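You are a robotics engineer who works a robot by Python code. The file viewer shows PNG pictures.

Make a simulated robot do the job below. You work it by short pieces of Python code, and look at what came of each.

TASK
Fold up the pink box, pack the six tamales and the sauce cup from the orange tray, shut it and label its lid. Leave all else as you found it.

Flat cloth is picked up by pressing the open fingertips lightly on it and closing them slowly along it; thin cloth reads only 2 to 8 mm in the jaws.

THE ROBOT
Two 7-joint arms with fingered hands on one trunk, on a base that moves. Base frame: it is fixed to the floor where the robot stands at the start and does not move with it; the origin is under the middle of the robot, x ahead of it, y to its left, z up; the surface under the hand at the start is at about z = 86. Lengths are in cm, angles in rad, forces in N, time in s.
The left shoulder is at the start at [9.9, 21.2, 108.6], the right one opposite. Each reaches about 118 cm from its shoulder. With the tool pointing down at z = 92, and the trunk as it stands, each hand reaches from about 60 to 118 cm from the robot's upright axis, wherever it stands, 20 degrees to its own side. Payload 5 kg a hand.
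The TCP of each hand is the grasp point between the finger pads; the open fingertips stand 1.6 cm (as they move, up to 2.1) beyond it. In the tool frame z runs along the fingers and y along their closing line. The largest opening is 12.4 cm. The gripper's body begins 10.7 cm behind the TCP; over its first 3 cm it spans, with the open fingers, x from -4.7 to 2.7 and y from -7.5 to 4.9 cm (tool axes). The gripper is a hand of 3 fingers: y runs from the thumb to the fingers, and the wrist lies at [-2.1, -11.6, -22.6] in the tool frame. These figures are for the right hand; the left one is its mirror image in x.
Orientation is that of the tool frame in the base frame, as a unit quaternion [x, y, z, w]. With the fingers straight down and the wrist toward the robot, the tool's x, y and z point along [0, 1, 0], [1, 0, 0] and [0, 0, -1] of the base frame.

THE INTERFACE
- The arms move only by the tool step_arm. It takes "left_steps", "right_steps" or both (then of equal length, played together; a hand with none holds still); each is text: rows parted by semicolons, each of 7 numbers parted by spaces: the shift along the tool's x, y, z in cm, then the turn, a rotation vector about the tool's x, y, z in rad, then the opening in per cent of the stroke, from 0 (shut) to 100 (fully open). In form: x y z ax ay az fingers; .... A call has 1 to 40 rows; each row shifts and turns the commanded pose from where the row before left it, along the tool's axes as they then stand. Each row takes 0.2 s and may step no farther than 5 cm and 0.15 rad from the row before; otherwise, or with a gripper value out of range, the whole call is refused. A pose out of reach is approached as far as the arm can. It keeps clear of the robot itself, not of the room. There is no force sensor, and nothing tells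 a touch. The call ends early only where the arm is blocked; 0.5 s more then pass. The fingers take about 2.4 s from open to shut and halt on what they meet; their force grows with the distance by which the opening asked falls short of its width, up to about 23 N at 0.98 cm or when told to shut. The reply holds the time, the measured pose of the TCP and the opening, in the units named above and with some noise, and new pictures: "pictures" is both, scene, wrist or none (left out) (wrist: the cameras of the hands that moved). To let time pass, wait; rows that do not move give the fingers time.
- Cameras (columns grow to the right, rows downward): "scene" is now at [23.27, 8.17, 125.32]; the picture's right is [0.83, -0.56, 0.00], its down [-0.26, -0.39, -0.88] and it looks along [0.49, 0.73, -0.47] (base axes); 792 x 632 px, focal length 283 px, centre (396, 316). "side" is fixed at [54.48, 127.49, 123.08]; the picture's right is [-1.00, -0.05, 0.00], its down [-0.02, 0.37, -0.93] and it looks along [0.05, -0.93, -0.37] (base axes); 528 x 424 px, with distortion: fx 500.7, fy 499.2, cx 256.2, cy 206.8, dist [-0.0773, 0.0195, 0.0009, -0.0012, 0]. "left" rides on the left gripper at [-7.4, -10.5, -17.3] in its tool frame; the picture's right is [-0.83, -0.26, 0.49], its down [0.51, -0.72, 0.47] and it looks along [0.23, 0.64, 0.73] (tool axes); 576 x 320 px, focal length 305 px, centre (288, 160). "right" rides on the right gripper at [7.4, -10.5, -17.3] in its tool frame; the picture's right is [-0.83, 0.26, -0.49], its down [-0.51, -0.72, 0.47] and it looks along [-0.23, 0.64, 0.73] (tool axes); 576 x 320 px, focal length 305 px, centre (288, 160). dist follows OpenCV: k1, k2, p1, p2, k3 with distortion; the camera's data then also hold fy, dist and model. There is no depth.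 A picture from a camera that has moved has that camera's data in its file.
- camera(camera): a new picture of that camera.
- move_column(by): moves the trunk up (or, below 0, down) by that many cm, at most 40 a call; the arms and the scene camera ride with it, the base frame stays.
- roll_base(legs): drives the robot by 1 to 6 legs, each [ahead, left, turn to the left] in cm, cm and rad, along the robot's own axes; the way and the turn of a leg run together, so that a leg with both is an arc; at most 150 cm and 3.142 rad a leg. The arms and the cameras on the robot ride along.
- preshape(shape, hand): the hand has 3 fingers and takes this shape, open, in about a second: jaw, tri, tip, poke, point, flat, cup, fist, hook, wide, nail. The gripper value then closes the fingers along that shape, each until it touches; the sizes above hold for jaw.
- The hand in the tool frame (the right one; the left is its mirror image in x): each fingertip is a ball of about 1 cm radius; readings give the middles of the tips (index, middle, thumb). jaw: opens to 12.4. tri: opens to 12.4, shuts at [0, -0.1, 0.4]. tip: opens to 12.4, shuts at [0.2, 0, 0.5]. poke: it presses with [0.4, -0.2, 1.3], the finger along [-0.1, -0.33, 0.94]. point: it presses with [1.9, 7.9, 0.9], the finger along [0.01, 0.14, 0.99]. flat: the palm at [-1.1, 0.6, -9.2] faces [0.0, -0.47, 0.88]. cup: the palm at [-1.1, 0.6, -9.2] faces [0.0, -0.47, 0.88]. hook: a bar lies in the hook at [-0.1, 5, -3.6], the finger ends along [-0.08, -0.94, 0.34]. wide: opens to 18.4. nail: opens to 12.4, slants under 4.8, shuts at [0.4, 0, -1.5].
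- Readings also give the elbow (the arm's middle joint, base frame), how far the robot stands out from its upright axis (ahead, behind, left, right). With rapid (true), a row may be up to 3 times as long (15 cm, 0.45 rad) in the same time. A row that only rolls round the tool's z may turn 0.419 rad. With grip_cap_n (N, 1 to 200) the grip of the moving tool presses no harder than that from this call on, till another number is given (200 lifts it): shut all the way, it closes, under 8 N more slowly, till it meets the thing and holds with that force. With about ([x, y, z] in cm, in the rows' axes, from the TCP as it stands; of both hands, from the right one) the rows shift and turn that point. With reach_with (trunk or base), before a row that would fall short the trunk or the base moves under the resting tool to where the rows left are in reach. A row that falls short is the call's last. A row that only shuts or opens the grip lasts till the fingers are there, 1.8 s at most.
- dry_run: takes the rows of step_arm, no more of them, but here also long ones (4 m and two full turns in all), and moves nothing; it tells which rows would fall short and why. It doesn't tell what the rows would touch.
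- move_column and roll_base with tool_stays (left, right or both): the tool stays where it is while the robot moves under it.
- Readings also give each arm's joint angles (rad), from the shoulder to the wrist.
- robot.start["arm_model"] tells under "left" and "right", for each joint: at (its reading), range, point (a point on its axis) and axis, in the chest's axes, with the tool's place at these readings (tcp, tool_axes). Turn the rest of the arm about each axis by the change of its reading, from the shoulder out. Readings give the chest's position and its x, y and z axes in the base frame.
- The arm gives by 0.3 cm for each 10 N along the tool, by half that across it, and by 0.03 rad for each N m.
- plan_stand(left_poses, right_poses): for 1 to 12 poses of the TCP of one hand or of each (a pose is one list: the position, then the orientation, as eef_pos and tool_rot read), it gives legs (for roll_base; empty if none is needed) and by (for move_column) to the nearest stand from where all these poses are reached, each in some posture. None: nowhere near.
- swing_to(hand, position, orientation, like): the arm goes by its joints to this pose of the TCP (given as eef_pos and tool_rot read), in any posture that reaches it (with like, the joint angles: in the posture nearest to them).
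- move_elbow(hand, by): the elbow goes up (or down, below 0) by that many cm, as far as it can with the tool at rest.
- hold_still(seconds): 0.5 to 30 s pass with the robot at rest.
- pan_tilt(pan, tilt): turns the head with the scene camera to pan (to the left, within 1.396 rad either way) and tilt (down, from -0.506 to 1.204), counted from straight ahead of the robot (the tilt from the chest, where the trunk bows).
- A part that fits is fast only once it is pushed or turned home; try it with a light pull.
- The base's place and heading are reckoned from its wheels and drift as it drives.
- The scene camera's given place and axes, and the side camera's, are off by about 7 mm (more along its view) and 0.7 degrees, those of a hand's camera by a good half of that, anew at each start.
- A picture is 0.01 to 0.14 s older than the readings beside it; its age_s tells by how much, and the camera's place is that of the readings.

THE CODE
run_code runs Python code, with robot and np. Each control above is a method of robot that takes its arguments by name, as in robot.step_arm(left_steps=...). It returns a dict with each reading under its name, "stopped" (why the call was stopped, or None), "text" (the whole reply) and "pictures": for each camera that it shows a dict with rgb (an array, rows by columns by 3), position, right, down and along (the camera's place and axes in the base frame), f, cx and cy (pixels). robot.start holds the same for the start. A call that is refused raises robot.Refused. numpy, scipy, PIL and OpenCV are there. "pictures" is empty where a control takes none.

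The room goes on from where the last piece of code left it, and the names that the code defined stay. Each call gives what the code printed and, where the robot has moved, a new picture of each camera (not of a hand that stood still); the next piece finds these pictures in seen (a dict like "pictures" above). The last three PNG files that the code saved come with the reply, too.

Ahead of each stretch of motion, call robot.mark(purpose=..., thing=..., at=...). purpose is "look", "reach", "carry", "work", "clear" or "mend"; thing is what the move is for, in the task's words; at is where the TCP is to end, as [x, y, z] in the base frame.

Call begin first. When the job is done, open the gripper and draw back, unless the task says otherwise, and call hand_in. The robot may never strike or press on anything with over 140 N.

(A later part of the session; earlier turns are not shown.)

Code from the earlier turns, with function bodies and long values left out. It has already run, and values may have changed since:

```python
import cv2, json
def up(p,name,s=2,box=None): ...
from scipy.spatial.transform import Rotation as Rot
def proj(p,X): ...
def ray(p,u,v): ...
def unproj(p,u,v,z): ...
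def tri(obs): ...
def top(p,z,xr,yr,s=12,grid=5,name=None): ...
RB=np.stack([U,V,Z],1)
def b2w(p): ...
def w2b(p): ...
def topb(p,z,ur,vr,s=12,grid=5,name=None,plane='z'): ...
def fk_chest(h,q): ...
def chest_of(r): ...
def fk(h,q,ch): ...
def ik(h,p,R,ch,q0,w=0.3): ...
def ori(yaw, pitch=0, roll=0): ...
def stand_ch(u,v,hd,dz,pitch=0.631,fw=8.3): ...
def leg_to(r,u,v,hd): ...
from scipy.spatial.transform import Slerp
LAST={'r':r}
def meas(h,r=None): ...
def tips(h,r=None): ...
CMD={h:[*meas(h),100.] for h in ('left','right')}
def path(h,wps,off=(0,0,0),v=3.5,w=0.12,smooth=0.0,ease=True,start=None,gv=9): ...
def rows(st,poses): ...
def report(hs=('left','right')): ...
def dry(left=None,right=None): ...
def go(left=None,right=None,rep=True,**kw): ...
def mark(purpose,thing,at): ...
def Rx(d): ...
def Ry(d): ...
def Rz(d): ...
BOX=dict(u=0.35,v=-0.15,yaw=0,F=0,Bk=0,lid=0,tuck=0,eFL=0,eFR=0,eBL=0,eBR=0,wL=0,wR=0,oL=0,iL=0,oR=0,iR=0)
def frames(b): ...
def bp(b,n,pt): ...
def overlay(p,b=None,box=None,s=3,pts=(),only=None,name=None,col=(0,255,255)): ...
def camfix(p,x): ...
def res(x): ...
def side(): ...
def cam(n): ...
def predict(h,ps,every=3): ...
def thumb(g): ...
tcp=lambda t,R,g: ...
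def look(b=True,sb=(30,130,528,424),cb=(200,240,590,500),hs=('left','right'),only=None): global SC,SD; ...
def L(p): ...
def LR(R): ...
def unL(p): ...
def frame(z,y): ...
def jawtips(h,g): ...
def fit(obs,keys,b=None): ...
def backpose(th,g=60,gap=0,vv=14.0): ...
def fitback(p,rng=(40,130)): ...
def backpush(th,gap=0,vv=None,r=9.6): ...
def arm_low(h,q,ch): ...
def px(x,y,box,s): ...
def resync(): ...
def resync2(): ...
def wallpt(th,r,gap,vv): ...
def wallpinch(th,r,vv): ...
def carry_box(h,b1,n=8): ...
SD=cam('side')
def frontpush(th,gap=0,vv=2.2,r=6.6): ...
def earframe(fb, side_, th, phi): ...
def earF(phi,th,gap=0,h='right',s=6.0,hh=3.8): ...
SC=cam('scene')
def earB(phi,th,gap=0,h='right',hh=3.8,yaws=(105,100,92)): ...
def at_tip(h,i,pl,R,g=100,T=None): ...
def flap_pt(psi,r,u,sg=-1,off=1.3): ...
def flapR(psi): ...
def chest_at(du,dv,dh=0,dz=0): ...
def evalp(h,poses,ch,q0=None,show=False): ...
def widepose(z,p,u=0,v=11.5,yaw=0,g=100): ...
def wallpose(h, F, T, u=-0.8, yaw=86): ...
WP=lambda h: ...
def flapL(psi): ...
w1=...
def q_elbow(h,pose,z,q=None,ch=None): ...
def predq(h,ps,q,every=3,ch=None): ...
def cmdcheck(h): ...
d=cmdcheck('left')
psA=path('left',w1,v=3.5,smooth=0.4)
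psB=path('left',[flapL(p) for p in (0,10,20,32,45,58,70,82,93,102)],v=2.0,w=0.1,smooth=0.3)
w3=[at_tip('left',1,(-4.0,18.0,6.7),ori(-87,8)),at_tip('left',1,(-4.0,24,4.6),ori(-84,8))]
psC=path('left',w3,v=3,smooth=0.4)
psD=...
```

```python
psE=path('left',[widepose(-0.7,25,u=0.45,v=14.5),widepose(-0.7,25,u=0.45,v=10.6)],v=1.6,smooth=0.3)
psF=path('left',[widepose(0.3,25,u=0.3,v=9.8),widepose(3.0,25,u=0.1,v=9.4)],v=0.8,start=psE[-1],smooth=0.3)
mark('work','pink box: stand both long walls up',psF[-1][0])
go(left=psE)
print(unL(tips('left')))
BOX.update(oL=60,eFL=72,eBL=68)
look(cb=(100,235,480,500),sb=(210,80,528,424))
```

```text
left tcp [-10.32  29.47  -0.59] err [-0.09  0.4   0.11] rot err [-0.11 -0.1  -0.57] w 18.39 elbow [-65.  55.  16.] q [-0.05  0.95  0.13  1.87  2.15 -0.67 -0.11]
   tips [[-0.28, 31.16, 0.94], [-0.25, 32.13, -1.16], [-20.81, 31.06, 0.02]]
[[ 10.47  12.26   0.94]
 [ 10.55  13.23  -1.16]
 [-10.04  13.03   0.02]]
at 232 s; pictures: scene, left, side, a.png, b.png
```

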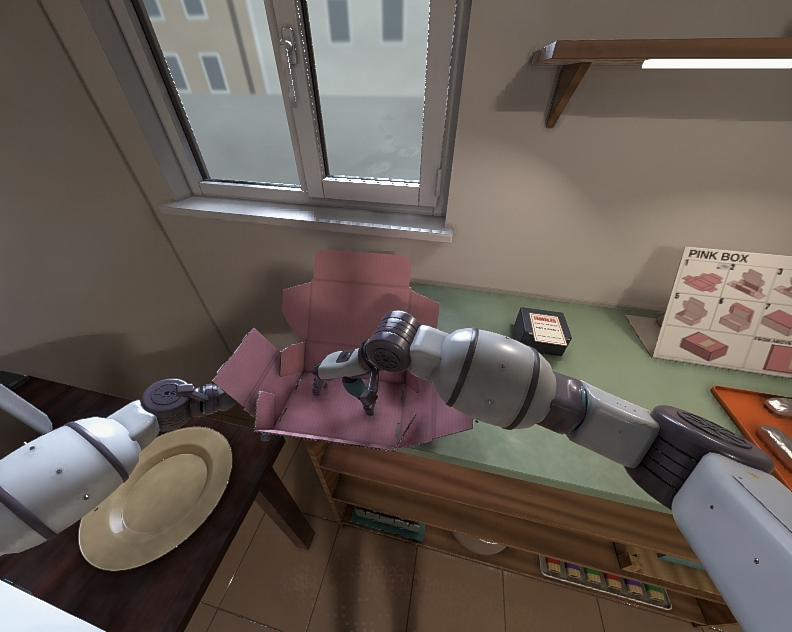

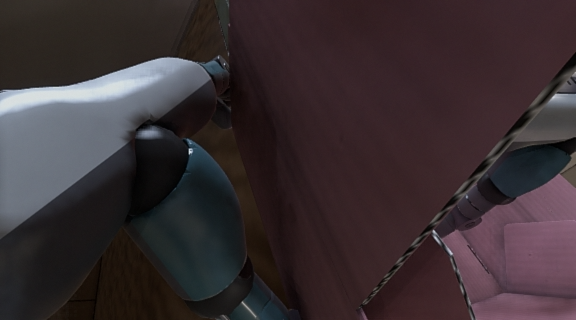

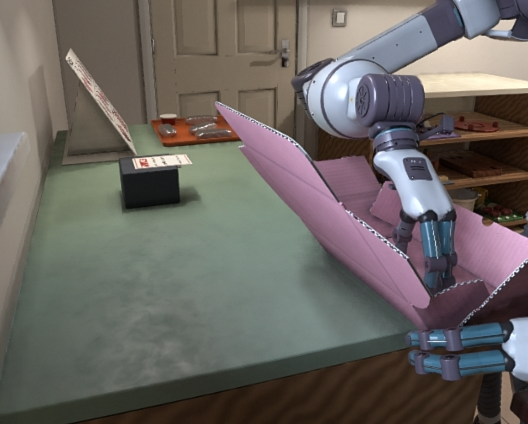

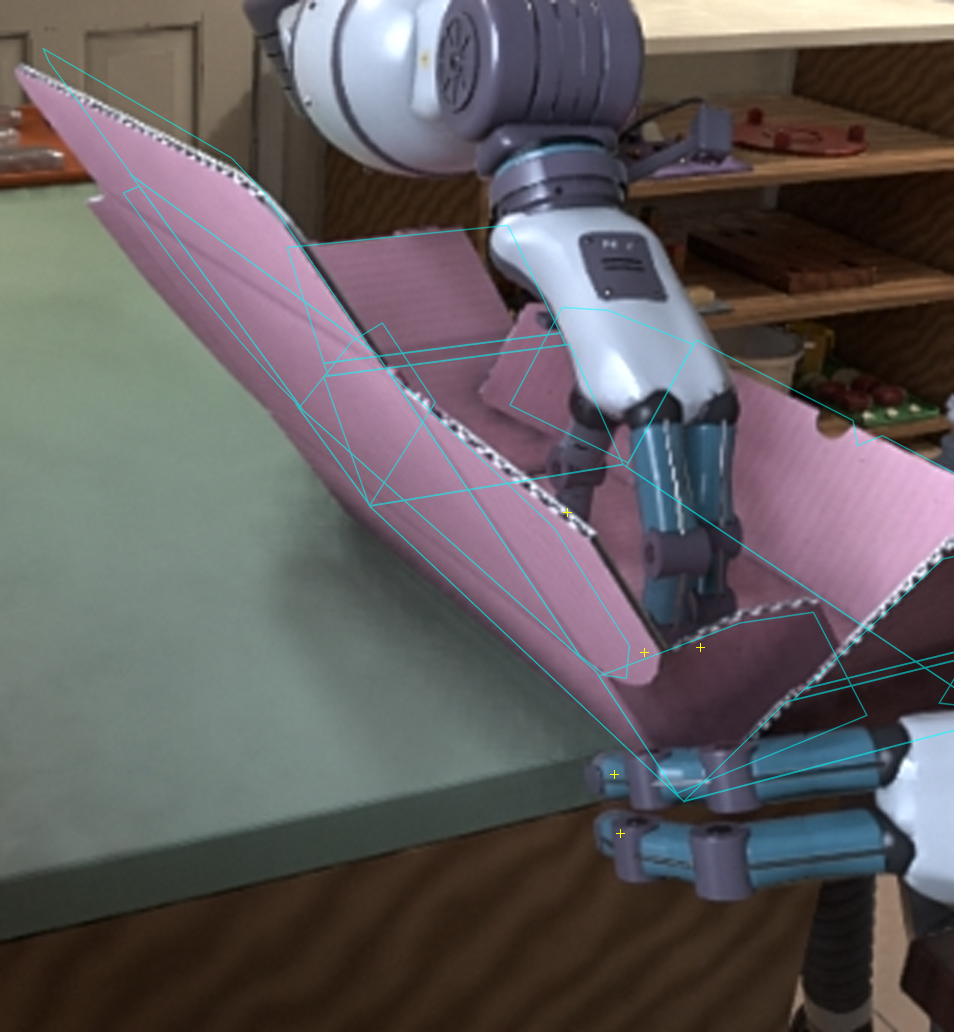

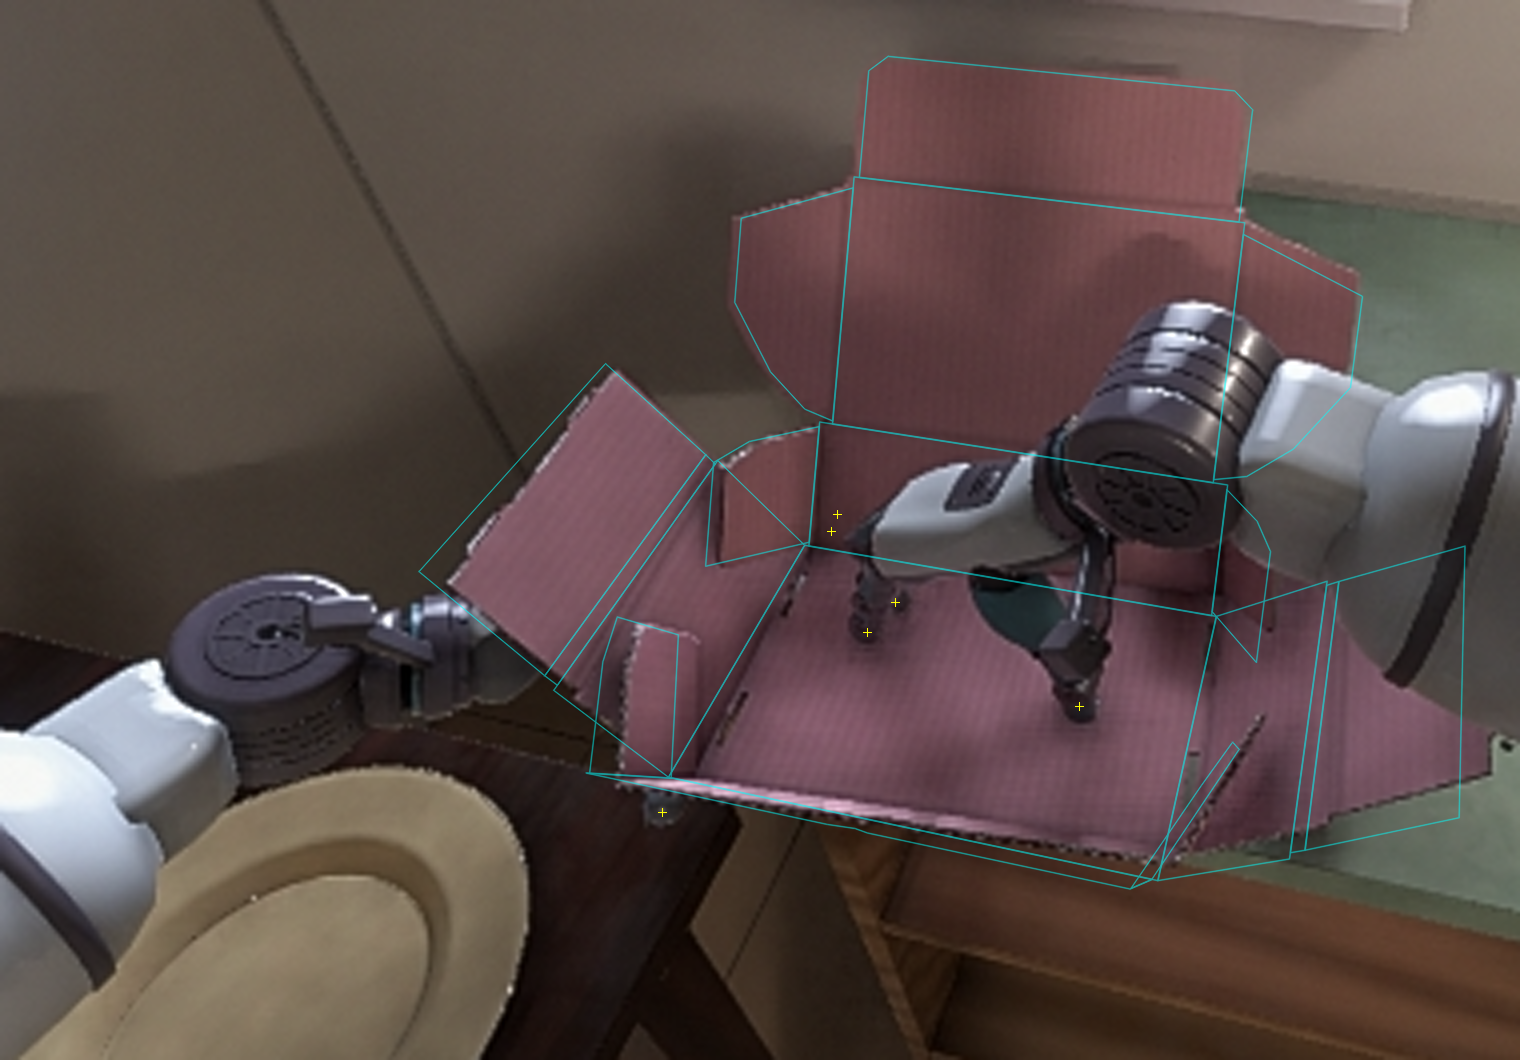

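```python
def on_tool_plane(pic,pix,p,R,x0):
    o=w2b(pic['position']);d=RB.T@ray(pic,*pix);o=R.T@(o-p);d=R.T@d;return o+d*(x0-o[0])/d[0]
p0=np.array([-11.11,38.66,0.17]);R0=widepose(0,25)[1];bx=(60,235,420,500)
for n,q,x0 in (('tip',(660,770),0),('IP',(667,712),-1.1),('mid',(635,675),0),('base',(600,640),0)):
    print(n,on_tool_plane(SC,px(*q,bx,4),p0,R0,x0))
p1,R1=meas('left');sb=(210,80,528,424)
for n,q,x0 in (('itip',(606,774),-0.8),('iDIP',(657,778),-0.8),('iPIP',(730,775),-0.8),('iMCP',(888,755),-0.8),('mDIP',(643,850),1.5),('mPIP',(722,862),1.5),('mMCP',(893,843),1.5)):
    print(n,on_tool_plane(SD,px(*q,sb,3),p1,R1,x0))
up(SC,'c.png',10,(215,385,315,455))
cb=(100,235,480,500)
obs=[(SC,('F',(-8.3,13.45)),px(620,783,cb,4)),(SC,('floor',(-8.2,-13.75)),px(1175,862,cb,4)),(SC,('lid',(16,-12.55)),px(1241,210,cb,4)),(SC,('wL',(12.5,7.5)),px(733,217,cb,4)),(SC,('iL',(-7.6,8.15)),px(448,583,cb,4)),(SC,('iL',(7.6,8.15)),px(614,370,cb,4)),
 (SD,('tuck',(6.7,-12.2)),px(17,65,sb,3)),(SD,('wR',(12.5,-7.5)),px(90,203,sb,3)),(SD,('F',(-8.3,0)),px(833,418,sb,3))]
b=fit(obs,['u','v','yaw','F','Bk','oL'])
```

```text
tip [  0.   -10.08  -2.29]
IP [-1.1  -7.63 -3.58]
mid [ 0.   -6.06 -6.48]
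base [ 0.   -5.04 -9.23]
itip [-0.8  10.25 -1.55]
iDIP [-0.8   9.3  -3.55]
iPIP [-0.8   7.26 -5.28]
iMCP [-0.8   1.75 -7.47]
mDIP [ 1.5  10.8  -4.29]
mPIP [ 1.5   9.63 -7.42]
mMCP [ 1.5   4.14 -9.86]
{'u': -9.5, 'v': 17.7, 'yaw': 5.7, 'F': 63.2, 'Bk': 54.6, 'oL': 63.0} res 3.1
at 232 s; pictures: c.png
```

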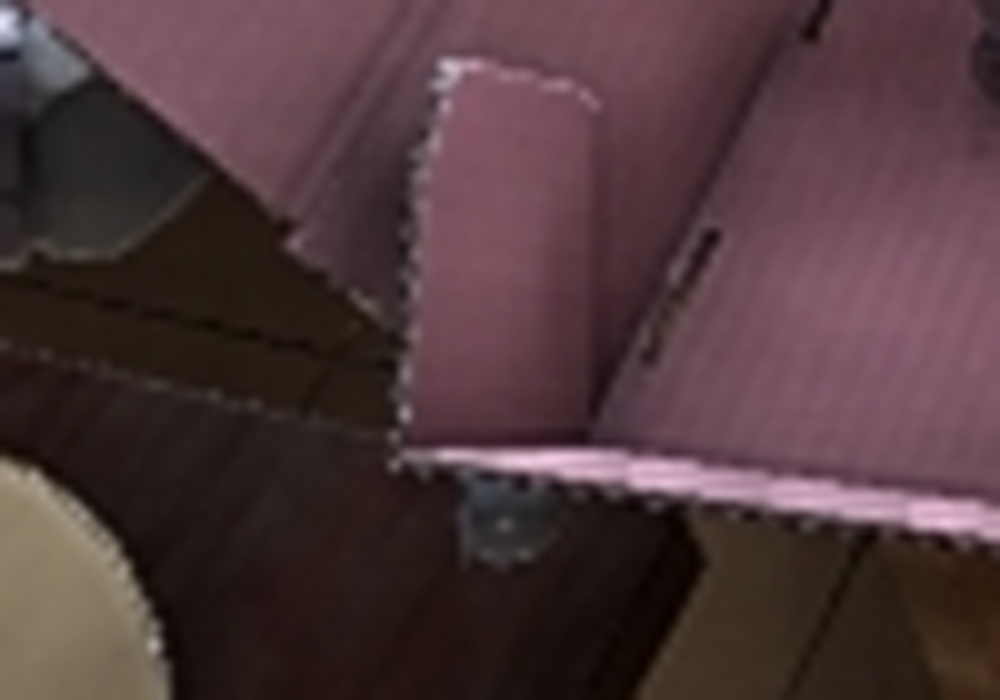

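```python
BOX.update(b)
def wallpose(h,F,T,u=-0.4,yaw=90):
    sg=-1 if h=='right' else 1
    F=np.array(F,float);T=np.array(T,float);d=F-T;D=np.linalg.norm(d);pit=np.degrees(np.arctan2(d[1],d[0]))
    g=np.clip((D-2.1)/12.3*100,0,100);R=ori(-sg*yaw,pit);c=(F+T)/2
    return L(np.array([u,sg*(13.75-c[0]),c[1]])-R@np.array([0,-0.05,0.45])),LR(R),g
def pushpose(h,F,pit=50,D=7.9,**k):
    a=np.radians(pit);return wallpose(h,F,np.array(F)-D*np.array([np.cos(a),np.sin(a)]),**k)
FOLD=[((3.8,13.6),(-1.3,7.5)),((5.2,12.1),(-1.3,7.3)),((5.8,10.3),(-1.3,7.0)),((5.9,8.1),(-1.3,6.0)),((5.35,6.0),(-1.3,5.0)),((3.8,4.15),(-1.3,4.15)),((2.1,3.4),(-1.3,3.4))]
s0=list(CMD['left'])
pa=path('left',[(L((0,21,1)),None)],v=2.5)
pb=path('left',[pushpose('left',(-15,9))],w=0.14,start=pa[-1])
pc=path('left',[pushpose('left',(-11.1,9.6)),pushpose('left',(-6.1,13.4))]+[wallpose('left',*f) for f in FOLD],start=pb[-1])
for p,R,g in pb[::2]: print(unL(p).round(1),unL(p+jawtips('left',g)@R.T).round(1).tolist())
predict('left',pa+pb+pc,3)
```

```text
[-0.  21.3  1.2] [[6.9, 19.9, 1.9], [7.1, 21.0, -0.2], [-7.2, 21.5, 0.7]]
[-0.1 22.8  1.9] [[6.0, 20.7, 3.8], [6.6, 21.7, 1.8], [-6.5, 23.7, 0.3]]
[-0.1 24.5  2.8] [[4.6, 21.8, 5.6], [5.8, 22.8, 3.8], [-5.4, 26.2, 0.0]]
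[-0.2 26.3  3.7] [[3.0, 23.2, 7.0], [4.7, 24.0, 5.6], [-4.1, 28.4, 0.2]]
[-0.3 28.1  4.5] [[1.4, 24.8, 8.0], [3.5, 25.4, 7.0], [-2.8, 30.4, 0.8]]
[-0.3 29.8  5.4] [[0.0, 26.6, 8.6], [2.3, 26.9, 8.1], [-1.5, 32.2, 1.7]]
[-0.4 31.3  6.1] [[-1.0, 28.3, 8.9], [1.3, 28.4, 8.8], [-0.6, 33.6, 2.7]]
0 [-10.3  29.9  -0.6] [-0.06  0.95  0.14  1.87  2.15 -0.67 -0.11] e 0.00 m 0.65 bulb,elb,wr [-36.  53.   9.] [-66.  55.  17.] [-23.  51.   7.]
3 [-11.2  36.1   0.6] [-0.11  0.95  0.26  1.79  2.22 -0.79 -0.17] e 0.00 m 0.64 bulb,elb,wr [-38.  57.  10.] [-67.  55.  17.] [-24.  57.   8.]
6 [-11.6  38.9   1.2] [-0.11  0.94  0.31  1.74  2.26 -0.88 -0.24] e 0.00 m 0.61 bulb,elb,wr [-38.  59.  11.] [-67.  55.  17.] [-24.  60.   8.]
9 [-12.   41.2   2.3] [ 0.02  0.87  0.34  1.61  2.31 -1.13 -0.58] e 0.00 m 0.55 bulb,elb,wr [-36.  61.   9.] [-65.  53.  14.] [-22.  64.   8.]
12 [-12.3  43.8   3.7] [ 0.16  0.84  0.35  1.47  2.35 -1.4  -0.92] e 0.00 m 0.51 bulb,elb,wr [-33.  64.   8.] [-61.  52.  12.] [-19.  68.   8.]
15 [-12.7  46.4   5. ] [ 0.3   0.85  0.33  1.35  2.36 -1.67 -1.24] e 0.00 m 0.34 bulb,elb,wr [-29.  66.   9.] [-56.  52.  12.] [-16.  71.   9.]
18 [-13.   48.8   6.1] [ 0.42  0.86  0.3   1.25  2.33 -1.88 -1.51] e 0.00 m 0.12 bulb,elb,wr [-26.  68.  11.] [-53.  53.  12.] [-14.  74.  12.]
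21 [-12.7  45.5   6.8] [ 0.4   0.84  0.31  1.35  2.32 -1.84 -1.5 ] e 0.00 m 0.16 bulb,elb,wr [-26.  65.  11.] [-53.  52.  12.] [-13.  70.  12.]
24 [-11.8  36.6  10.8] [ 0.37  0.79  0.31  1.6   2.32 -1.67 -1.37] e 0.00 m 0.33 bulb,elb,wr [-26.  59.  13.] [-55.  51.  10.] [-12.  61.  16.]
27 [-11.1  29.9  10.4] [ 0.37  0.8   0.23  1.77  2.18 -1.54 -1.29] e 0.00 m 0.47 bulb,elb,wr [-25.  54.  16.] [-54.  51.  10.] [-11.  54.  19.]
30 [-11.1  29.2   8.5] [ 0.4   0.92  0.12  1.9   1.94 -1.48 -1.16] e 0.00 m 0.53 bulb,elb,wr [-24.  51.  21.] [-53.  54.  14.] [-11.  48.  25.]
33 [-11.1  29.8   5. ] [ 0.48  1.01 -0.04  1.99  1.67 -1.48 -1.03] e 0.00 m 0.52 bulb,elb,wr [-23.  48.  23.] [-51.  56.  17.] [-10.  43.  27.]
36 [-11.2  30.9   3.8] [ 0.47  1.02 -0.06  1.99  1.63 -1.48 -1.03] e 0.00 m 0.53 bulb,elb,wr [-23.  48.  23.] [-51.  56.  18.] [-10.  43.  26.]
at 232 s; pictures: none, as the robot has not moved
```

```python
pa=path('left',[(L((0,23,1)),None)],v=2.8)
mark('mend','pink box: take the left flap with the fingers instead',pushpose('left',(-6.1,13.4),45)[0])
go(left=pa,rep=False)
LAST['r']=robot.preshape(shape='jaw',hand='left');CMD['left'][2]=100
pb=path('left',[pushpose('left',(-14.8,9),45)],w=0.14)
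pc=path('left',[pushpose('left',(-10.5,10.5),45),pushpose('left',(-5.6,13.4),45)],v=2.2,start=pb[-1],smooth=0.4)
go(left=pb,rep=False)
mark('work','pink box: raise the left outer wall',pc[-1][0])
go(left=pc)
BOX.update(oL=67,iL=10,eFL=76,eBL=74)
look(cb=(100,235,500,500),sb=(210,80,528,424))
```

```text
left tcp [-12.05  40.1   10.96] err [ 0.08  0.14 -0.  ] rot err [-0.12  0.23  0.11] w 5.81 elbow [-54.  53.  12.] q [ 0.36  0.86  0.32  1.57  2.3  -1.7  -1.38]
   tips [[-12.57, 37.0, 13.39], [-10.3, 37.13, 13.33], [-12.3, 42.59, 7.91]]
at 240 s; pictures: scene, left, side, a.png, b.png
```

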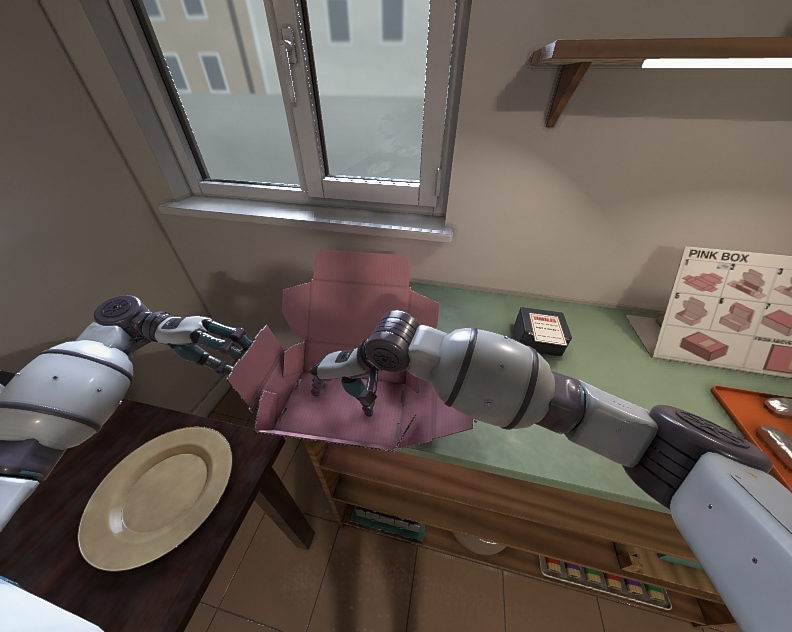

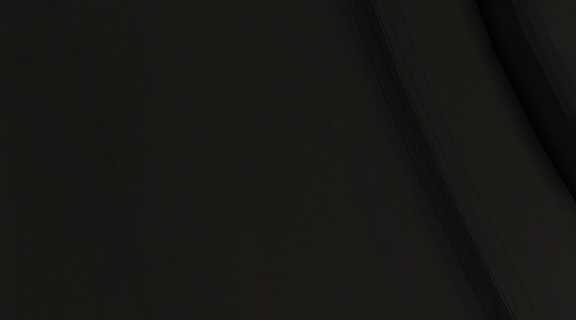

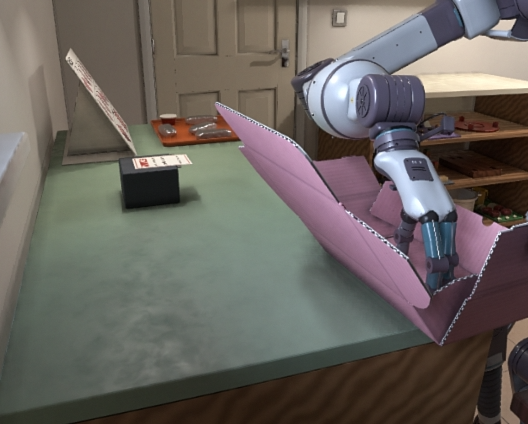

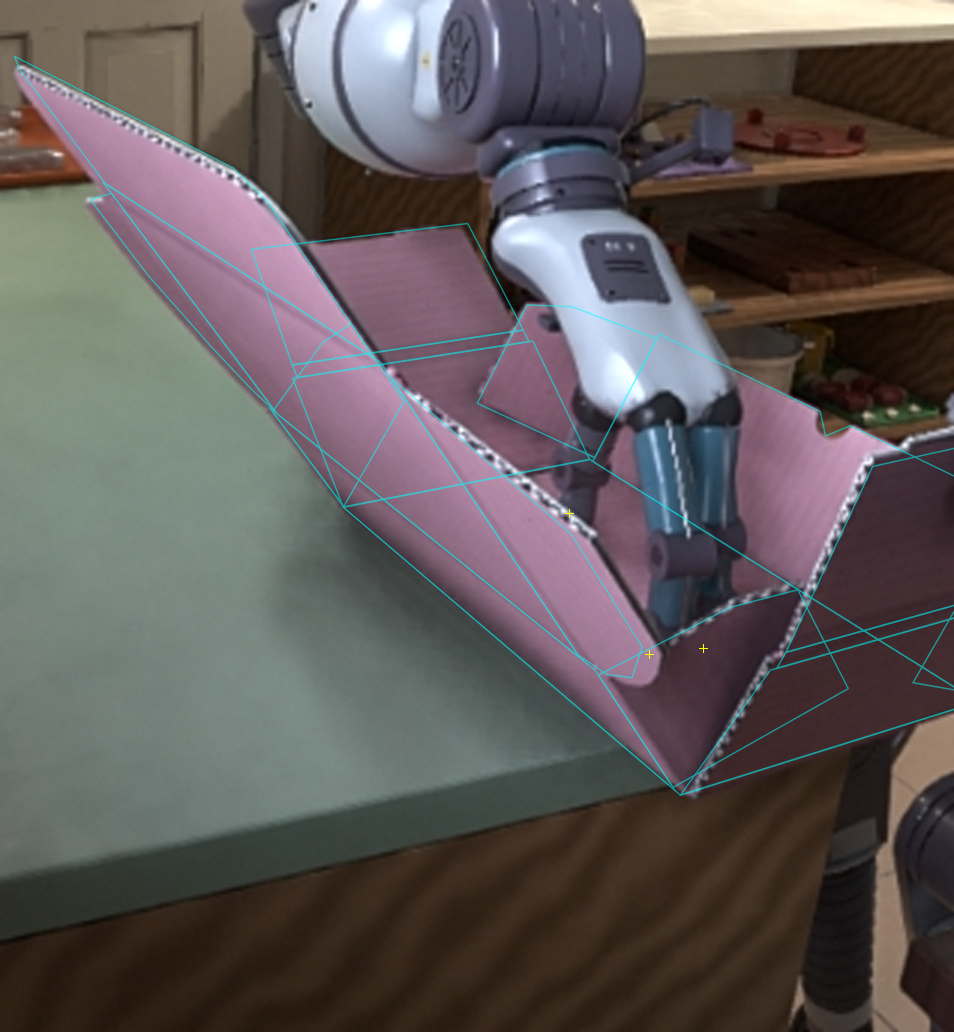

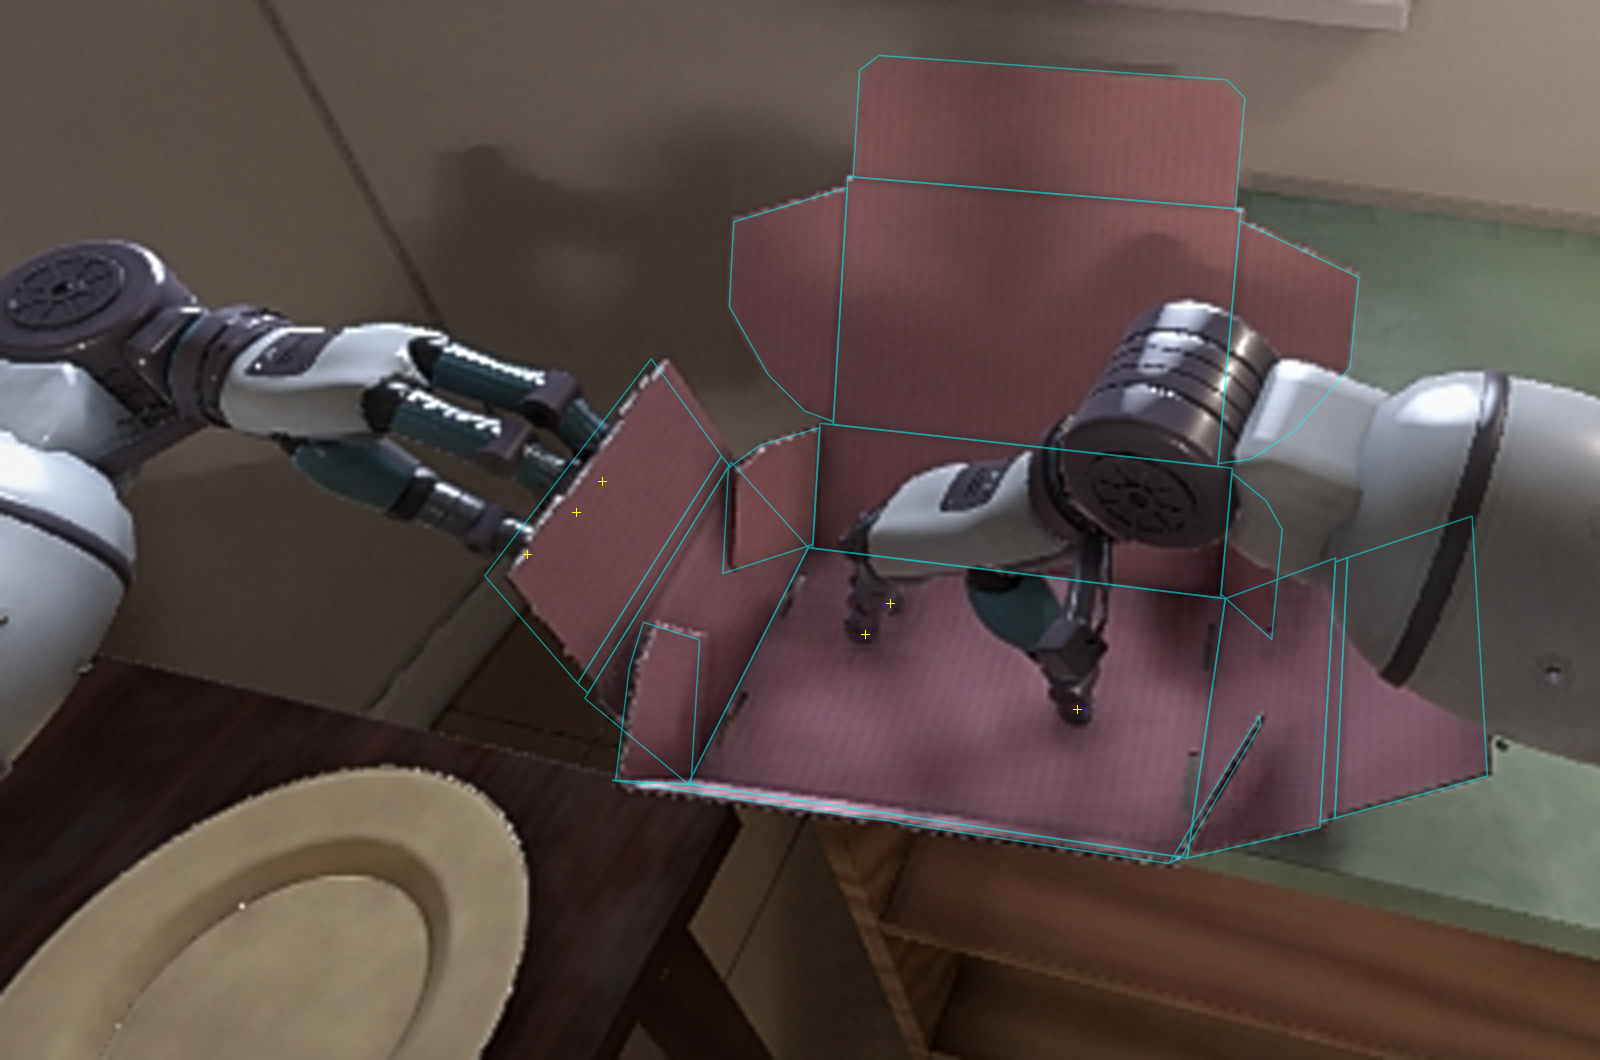

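```python
def earpt(fb,sd,th,phi,s,a): 
    o,A,d,m=earframe(fb,sd,th,phi);return o+A*a+d*s
def earball(fb,th,phi,s=6.2,rad=1.05,sd=-1):
    o,A,d,m=earframe(fb,sd,th,phi);a=np.interp(s,[0,5.3,7.7],[8,7.6,6.6]);t=np.radians(22.6 if s>5.3 else 4.3)
    return o+A*a+d*s+rad*(A*np.cos(t)+d*np.sin(t))
def twotip(T,I,h='right'):
    # local thumb centre T, index centre I -> pose with tool z as near to straight down as can be
    T=np.array(T,float);I=np.array(I,float);d=I-T;D=np.linalg.norm(d);sx=0.85 if h=='right' else -0.85
    g=np.clip((np.sqrt(max(D*D-sx*sx,4.41))-2.1)/12.3*100,0,100);J=jawtips(h,g);e=J[0]-J[2]
    R=Rot.align_vectors([d/D,[0,0,-1]],[e/np.linalg.norm(e),[0,0,1]],weights=[1e4,1])[0].as_matrix()
    return L((T+I)/2-R@(J[0]+J[2])/2),LR(R),g
T0=earball(-1,63,64);I0=earball(1,54,63);print(T0,I0)
hov=twotip(T0+[0,0,2.5],I0+[0,0,2.5]);print(unL(hov[0]),hov[2])
p0=unL(CMD['right'][0])
pr=path('right',[(L(p0+[0,0,3]),None),(L(p0+[0,-2,11.5]),LR(ori(62)),97),(L((0.5,-11,14)),LR(ori(20)),92),hov],v=3,w=0.14,smooth=0.6)
for p,R,g in pr[::2]: print(unL(p+jawtips('right',g)@R.T).round(1).tolist())
fin=twotip(earball(-1,90,90),earball(1,90,90));print(unL(fin[0]),fin[2])
predict('right',pr+path('right',[fin],start=pr[-1]),3)
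```

```text
[ -6.63 -16.34  10.15] [  8.26 -16.45  10.24]
[  0.83 -16.81  13.14] 100.0
[[1.4, 7.1, 1.3], [3.7, 6.5, 1.3], [-1.6, -7.0, 1.5]]
[[1.9, 6.3, 6.0], [4.1, 5.6, 6.0], [-2.0, -7.4, 6.1]]
[[2.8, 4.5, 11.0], [4.9, 3.4, 11.0], [-2.9, -8.3, 11.1]]
[[4.3, 0.8, 12.4], [6.1, -0.8, 12.4], [-4.2, -10.1, 12.5]]
[[5.6, -3.6, 13.0], [6.9, -5.6, 13.0], [-5.3, -11.9, 13.1]]
[[6.6, -8.4, 13.4], [7.4, -10.6, 13.4], [-5.9, -13.5, 13.5]]
[[7.6, -13.6, 13.0], [7.8, -15.9, 13.0], [-6.3, -15.4, 13.0]]
[[8.0, -16.4, 12.7], [7.9, -18.8, 12.7], [-6.4, -16.3, 12.6]]
[ -0.07 -13.86   8.79] 7.94928616115903
0 [-9.2 17.7  1.9] [ 1.44  0.3  -1.39  1.86  1.04 -1.07  0.08] e 0.00 m 0.65 bulb,elb,wr [-10.  -8.  22.] [-16. -37.  20.] [-9.  6. 24.]
3 [-9.1 16.5  9.2] [ 1.5   0.32 -1.33  1.96  1.01 -1.19  0.29] e 0.00 m 0.55 bulb,elb,wr [-11.  -9.  28.] [-15. -38.  23.] [-11.   5.  32.]
6 [-8.7 12.9 12.9] [ 1.51  0.36 -1.28  2.09  0.85 -1.36  0.64] e 0.00 m 0.42 bulb,elb,wr [-13. -11.  31.] [-15. -40.  23.] [-14.   2.  35.]
9 [-8.1  8.1 13.7] [ 1.48  0.39 -1.25  2.19  0.69 -1.59  1.  ] e 0.00 m 0.33 bulb,elb,wr [-16. -13.  32.] [-16. -42.  22.] [-17.   0.  36.]
12 [-7.3  2.9 13.4] [ 1.44  0.42 -1.23  2.24  0.56 -1.82  1.29] e 0.00 m 0.18 bulb,elb,wr [-17. -14.  31.] [-17. -43.  21.] [-19.  -1.  36.]
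15 [-7.1  1.1 13. ] [ 1.42  0.42 -1.23  2.25  0.52 -1.91  1.39] e 0.00 m 0.10 bulb,elb,wr [-18. -14.  30.] [-18. -43.  20.] [-19.  -1.  35.]
18 [-7.4  1.8 11.9] [ 1.41  0.39 -1.25  2.24  0.49 -1.94  1.44] e 0.00 m 0.07 bulb,elb,wr [-18. -13.  29.] [-18. -42.  20.] [-19.  -0.  34.]
21 [-7.7  2.6 10.8] [ 1.39  0.37 -1.27  2.22  0.45 -1.97  1.49] e 0.00 m 0.04 bulb,elb,wr [-18. -12.  28.] [-18. -41.  19.] [-20.   1.  33.]
24 [-8.   3.3  9.6] [ 1.38  0.34 -1.29  2.2   0.41 -2.    1.54] e 0.00 m 0.01 bulb,elb,wr [-19. -10.  27.] [-18. -39.  18.] [-20.   3.  32.]
27 [-8.2  3.9  8.8] [ 1.4   0.33 -1.34  2.19  0.42 -2.01  1.61] e 0.00 m 0.00 bulb,elb,wr [-19. -10.  27.] [-17. -39.  19.] [-21.   4.  31.]
at 240 s; pictures: none, as the robot has not moved
```

```python
def twotip(T,I,h='right',lean=0):
    T=np.array(T,float);I=np.array(I,float);d=I-T;D=np.linalg.norm(d);sx=0.85 if h=='right' else -0.85
    g=np.clip((np.sqrt(max(D*D-sx*sx,4.41))-2.1)/12.3*100,0,100);J=jawtips(h,g);e=J[0]-J[2];a=np.radians(lean)
    R=Rot.align_vectors([d/D,[0,np.sin(a),-np.cos(a)]],[e/np.linalg.norm(e),[0,0,1]],weights=[1e4,1])[0].as_matrix()
    return L((T+I)/2-R@(J[0]+J[2])/2),LR(R),g
for lean in (0,10,18):
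    T0=earball(-1,63,64,6.7);I0=earball(1,54,63,6.7)
    hov=twotip(T0+[0,0,2.5],I0+[0,0,2.5],lean=lean)
    pr=path('right',[(L(p0+[0,0,3]),None),(L(p0+[0,-2,11.5]),LR(ori(62)),100),(L((0.5,-11,14)),LR(ori(20,0,-lean*0.7)),100),hov],v=3,w=0.14,smooth=0.6)
    fin=twotip(earball(-1,90,90,6.5),earball(1,90,90,6.5),lean=lean);pf=path('right',[fin],start=pr[-1])
    print('lean',lean,hov[2],fin[2],ori(20,0,-10)[:,2])
    for ez in (None,30):
        q=np.array(LAST['r']['right_joint angles'])
        if ez: q=q_elbow('right',CMD['right'],ez)
        q=predq('right',pr,q,0);print(ez,q);predq('right',pf,q,100)
```

```text
lean 0 95.82040031471952 2.8431131096520303 [ 0.06 -0.16 -0.98]
None [ 1.43  0.43 -1.23  2.26  0.52 -1.9   1.39]
0 [-7.1  0.9 13.1] [ 1.42  0.42 -1.23  2.25  0.52 -1.91  1.4 ] e 0.00 m 0.10 [-18. -15.  30.] [-18. -43.  20.] [-19.  -2.  35.]
12 [-8.3  3.9  8.7] [ 1.49  0.33 -1.43  2.18  0.49 -2.01  1.76] e 0.00 m 0.00 [-18.  -9.  28.] [-16. -39.  22.] [-21.   4.  31.]
30 [ 1.74  0.48 -1.53  2.26  0.71 -1.73  1.65]
0 [-7.1  0.9 13.1] [ 1.74  0.48 -1.53  2.25  0.7  -1.73  1.66] e 0.00 m 0.26 [-16. -15.  34.] [-14. -45.  33.] [-19.  -2.  35.]
12 [-8.3  3.9  8.7] [ 1.65  0.34 -1.58  2.18  0.62 -1.92  1.91] e 0.00 m 0.09 [-17.  -9.  30.] [-13. -39.  28.] [-21.   4.  31.]
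lean 10 95.82040031471952 2.8431131096520303 [ 0.06 -0.16 -0.98]
None [ 1.35  0.5  -1.15  2.29  0.53 -1.75  1.42]
0 [-7.1  0.8 13. ] [ 1.34  0.5  -1.15  2.29  0.53 -1.76  1.43] e 0.00 m 0.22 [-18. -18.  29.] [-21. -47.  18.] [-19.  -5.  35.]
12 [-8.3  3.8  8.6] [ 1.28  0.37 -1.22  2.23  0.37 -1.93  1.65] e 0.00 m 0.08 [-20. -12.  25.] [-21. -41.  15.] [-20.   0.  31.]
30 [ 1.68  0.58 -1.48  2.29  0.67 -1.57  1.68]
0 [-7.1  0.8 13. ] [ 1.67  0.57 -1.48  2.29  0.67 -1.58  1.69] e 0.00 m 0.22 [-17. -19.  33.] [-17. -50.  31.] [-19.  -5.  35.]
12 [-8.3  3.8  8.6] [ 1.6   0.43 -1.52  2.23  0.59 -1.78  1.95] e 0.00 m 0.23 [-18. -13.  29.] [-15. -43.  27.] [-20.   0.  31.]
lean 18 95.82040031471952 2.8431131096520303 [ 0.06 -0.16 -0.98]
None [ 1.28  0.56 -1.09  2.32  0.55 -1.61  1.45]
0 [-7.   0.8 12.9] [ 1.27  0.56 -1.09  2.32  0.54 -1.62  1.46] e 0.00 m 0.20 [-19. -21.  28.] [-24. -49.  17.] [-18.  -9.  34.]
12 [-8.3  3.8  8.5] [ 1.21  0.43 -1.16  2.26  0.39 -1.8   1.68] e 0.00 m 0.20 [-20. -15.  24.] [-23. -43.  13.] [-20.  -3.  30.]
30 [ 1.62  0.65 -1.45  2.32  0.65 -1.43  1.71]
0 [-7.   0.8 12.9] [ 1.62  0.64 -1.45  2.32  0.64 -1.44  1.72] e 0.00 m 0.20 [-17. -22.  32.] [-19. -53.  29.] [-18.  -9.  34.]
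12 [-8.3  3.8  8.5] [ 1.54  0.5  -1.48  2.26  0.56 -1.65  1.97] e 0.00 m 0.25 [-18. -16.  28.] [-17. -47.  25.] [-20.  -3.  30.]
at 240 s; pictures: none, as the robot has not moved
```

```python
LEAN=16
T0=earball(-1,63,64,6.7);I0=earball(1,54,63,6.7)
hov=twotip(T0+[0,0,2.2],I0+[0,0,2.2],lean=LEAN)
pr=path('right',[(L(p0+[0,0,3]),None),(L(p0+[0,-2,11.5]),LR(ori(62)),100),(L((0.5,-11,14)),LR(ori(20,0,11)),100),hov],v=3,w=0.14,smooth=0.6)
print(ori(20,0,11)[:,2])
mark('reach','pink box: top edges of the two right ears',hov[0])
go(right=pr)
look(cb=(200,235,520,480),sb=(210,80,528,424))
RC=cam('right');overlay(RC,BOX,None,3,list(tips('right')),name='c.png')
```

```text
[-0.07  0.18 -0.98]
right tcp [-6.99  0.73 12.59] err [ 0.02  0.03 -0.18] rot err [-0.09  0.09  0.24] w 11.65 elbow [-23. -49.  18.] q [ 1.31  0.55 -1.12  2.31  0.55 -1.64  1.45]
   tips [[-0.17, 1.96, 12.34], [-0.01, -0.45, 11.69], [-14.12, 0.55, 12.33]]
at 244 s; pictures: scene, right, side, a.png, b.png, c.png
```

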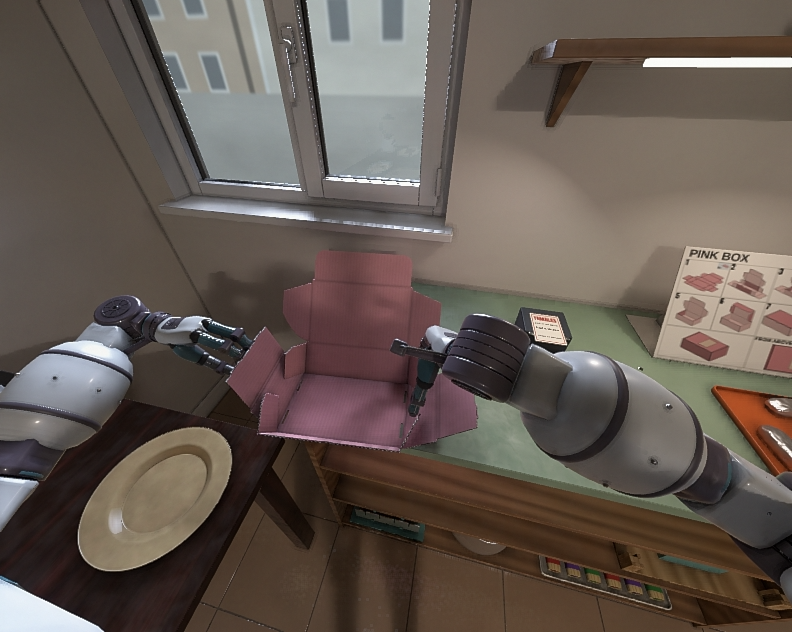

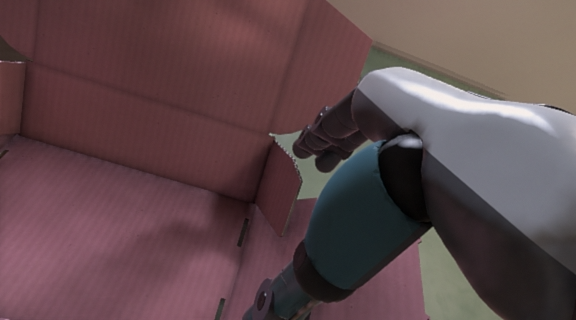

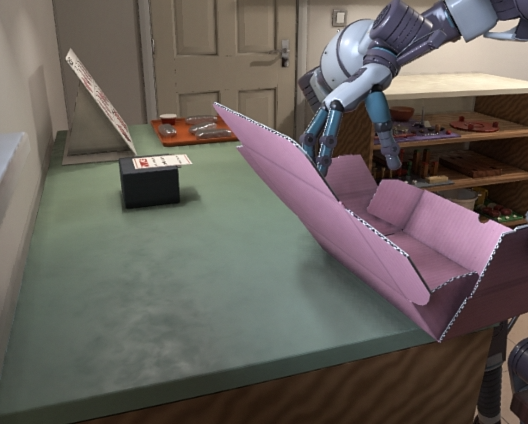

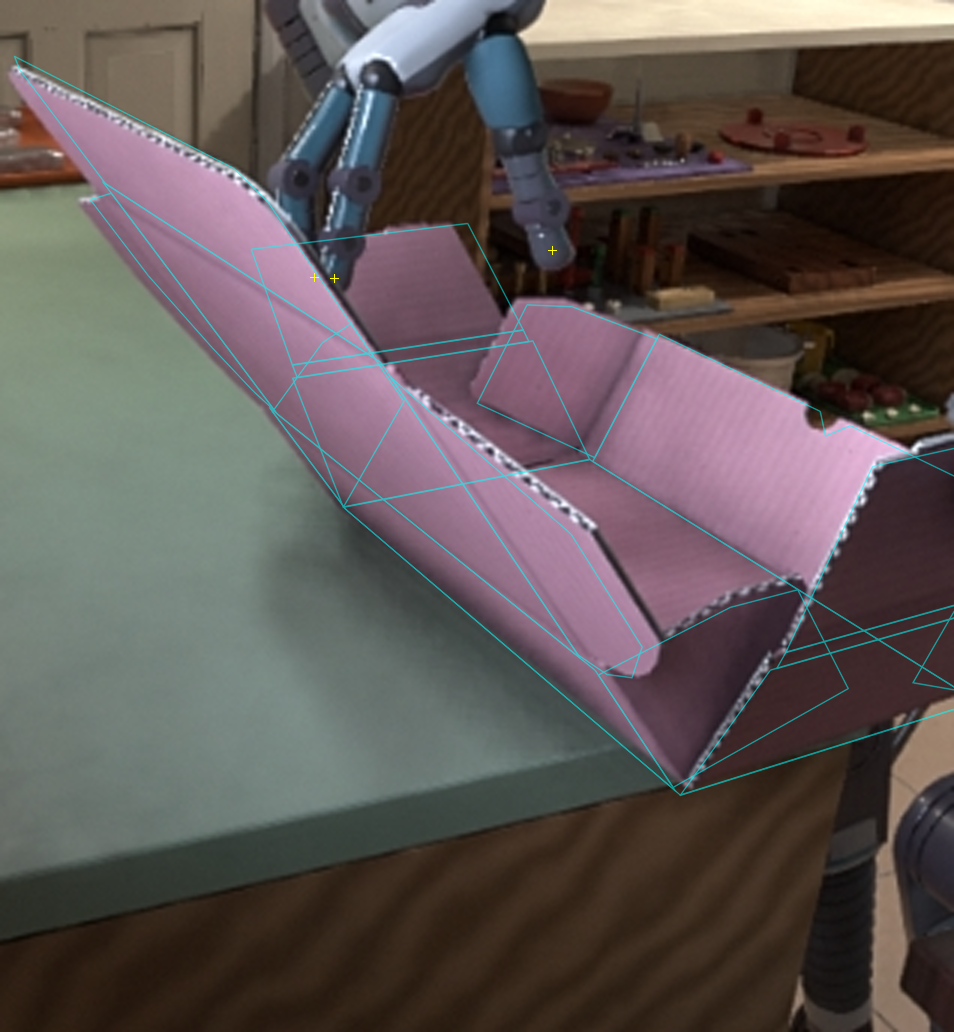

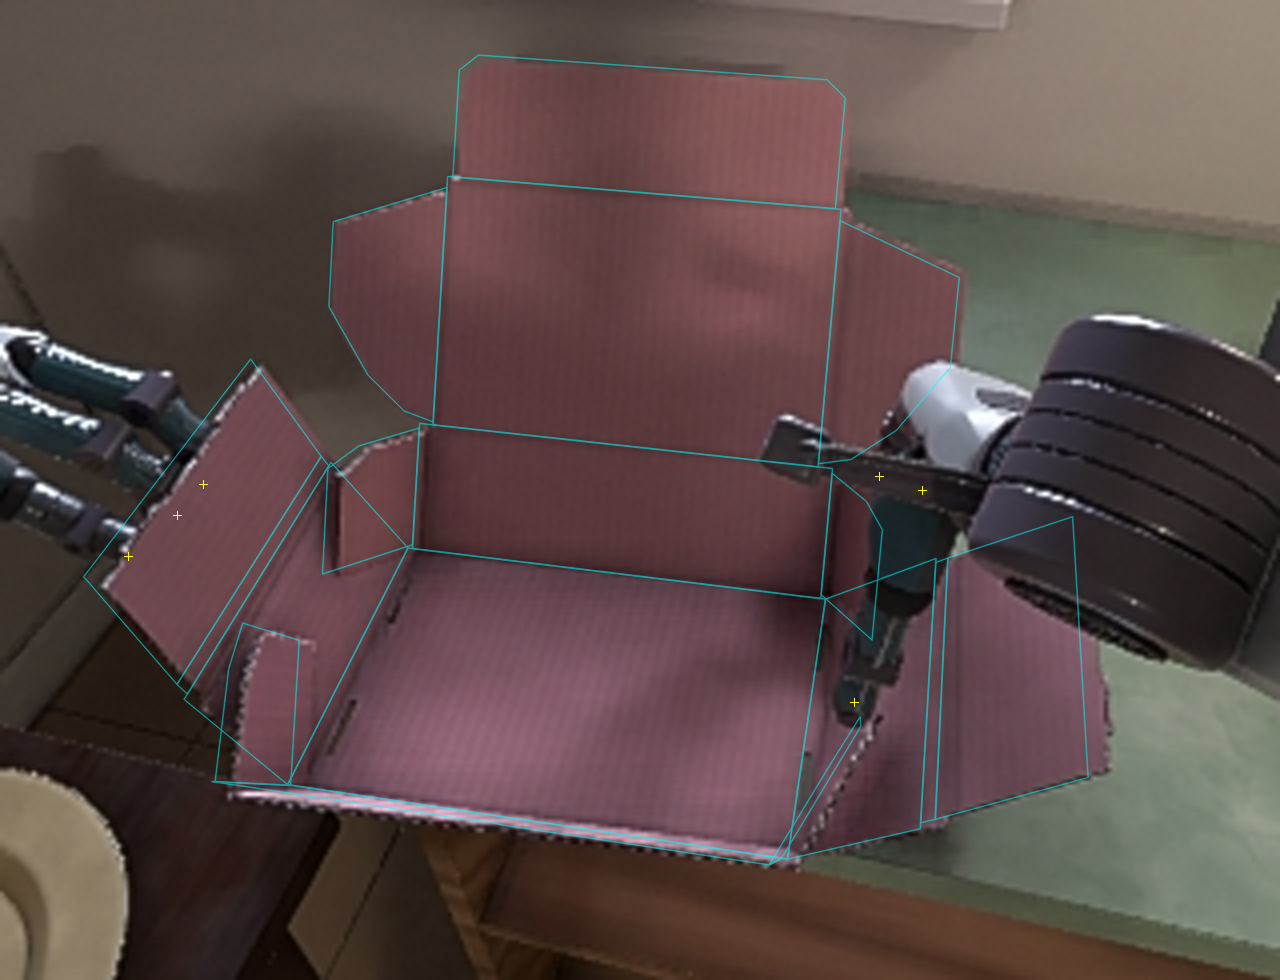

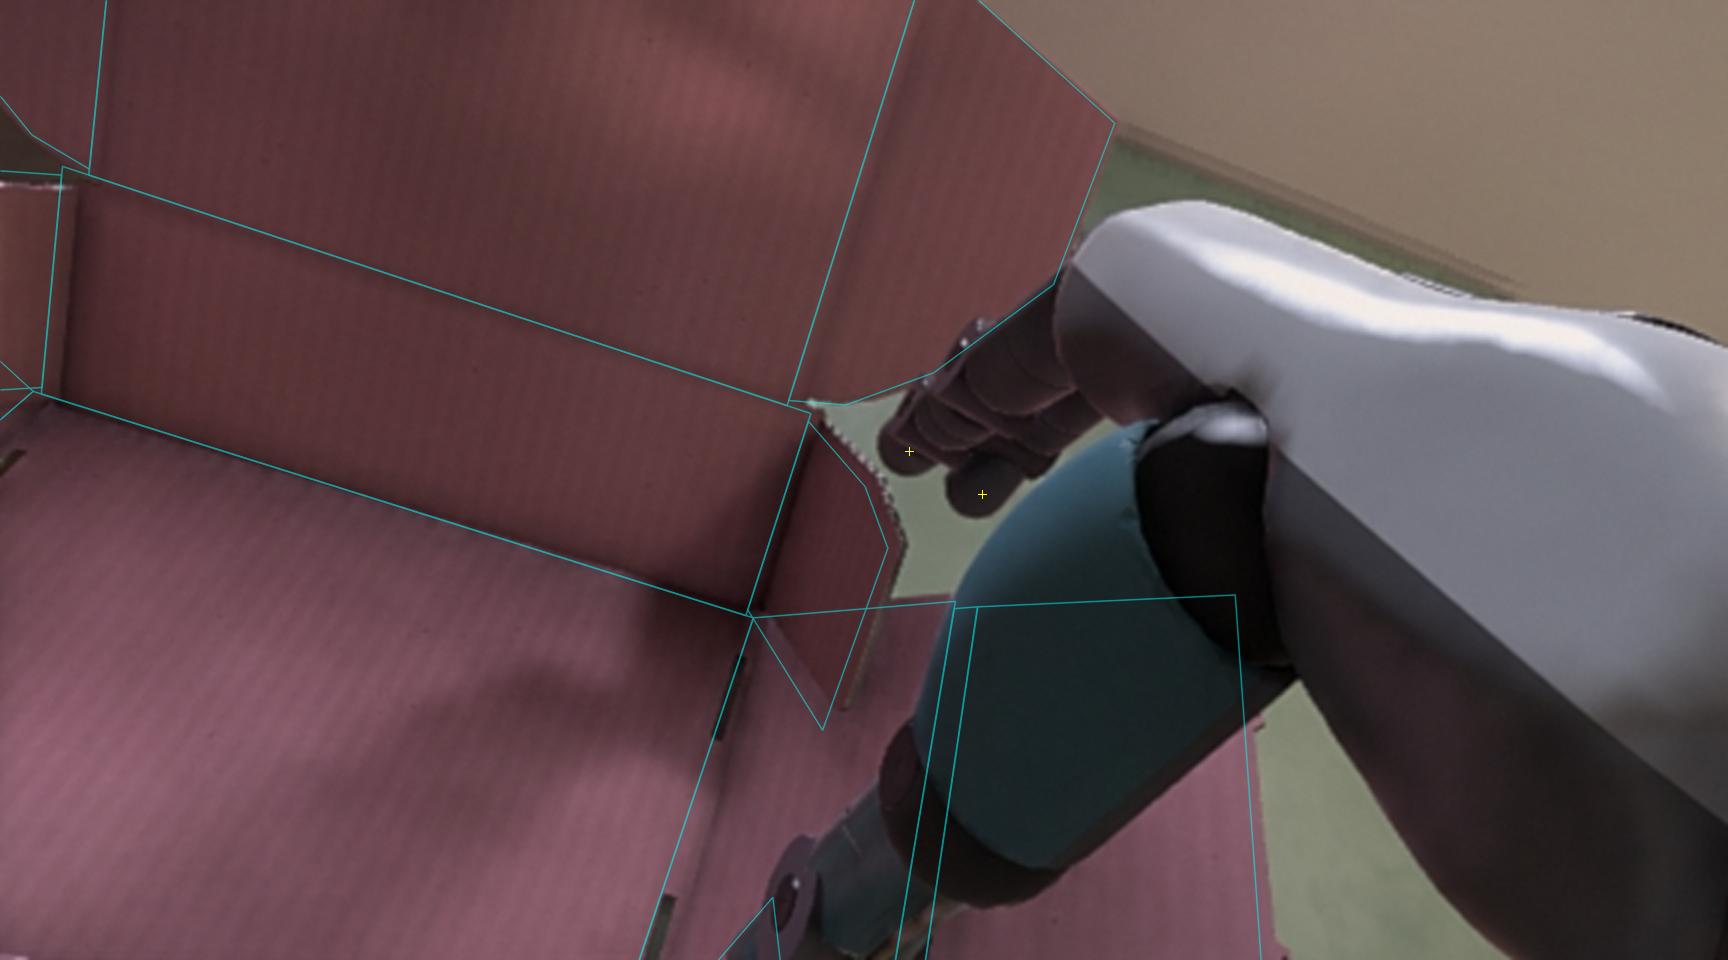

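```python
def avgcam(n,k=4):
    ps=[cam(n) for _ in range(k)];p=dict(ps[-1]);p['rgb']=np.mean([q['rgb'].astype(np.float32) for q in ps],0).round().astype(np.uint8);return p
def gam(p,g=0.7):
    q=dict(p);q['rgb']=(255*(p['rgb']/255.)**g).astype(np.uint8);return q
SC=avgcam('scene');SD=avgcam('side');RC=avgcam('right',2)
bA=(380,335,470,460);bB=(315,140,435,260);bC=(190,110,350,320)
overlay(gam(SC),None,bA,9,list(tips('right')),name='a.png');overlay(SD,None,bB,9,list(tips('right')),name='b.png');overlay(gam(RC),None,bC,5,list(tips('right')),name='c.png')
```

```text
at 244 s; pictures: a.png, b.png, c.png
```

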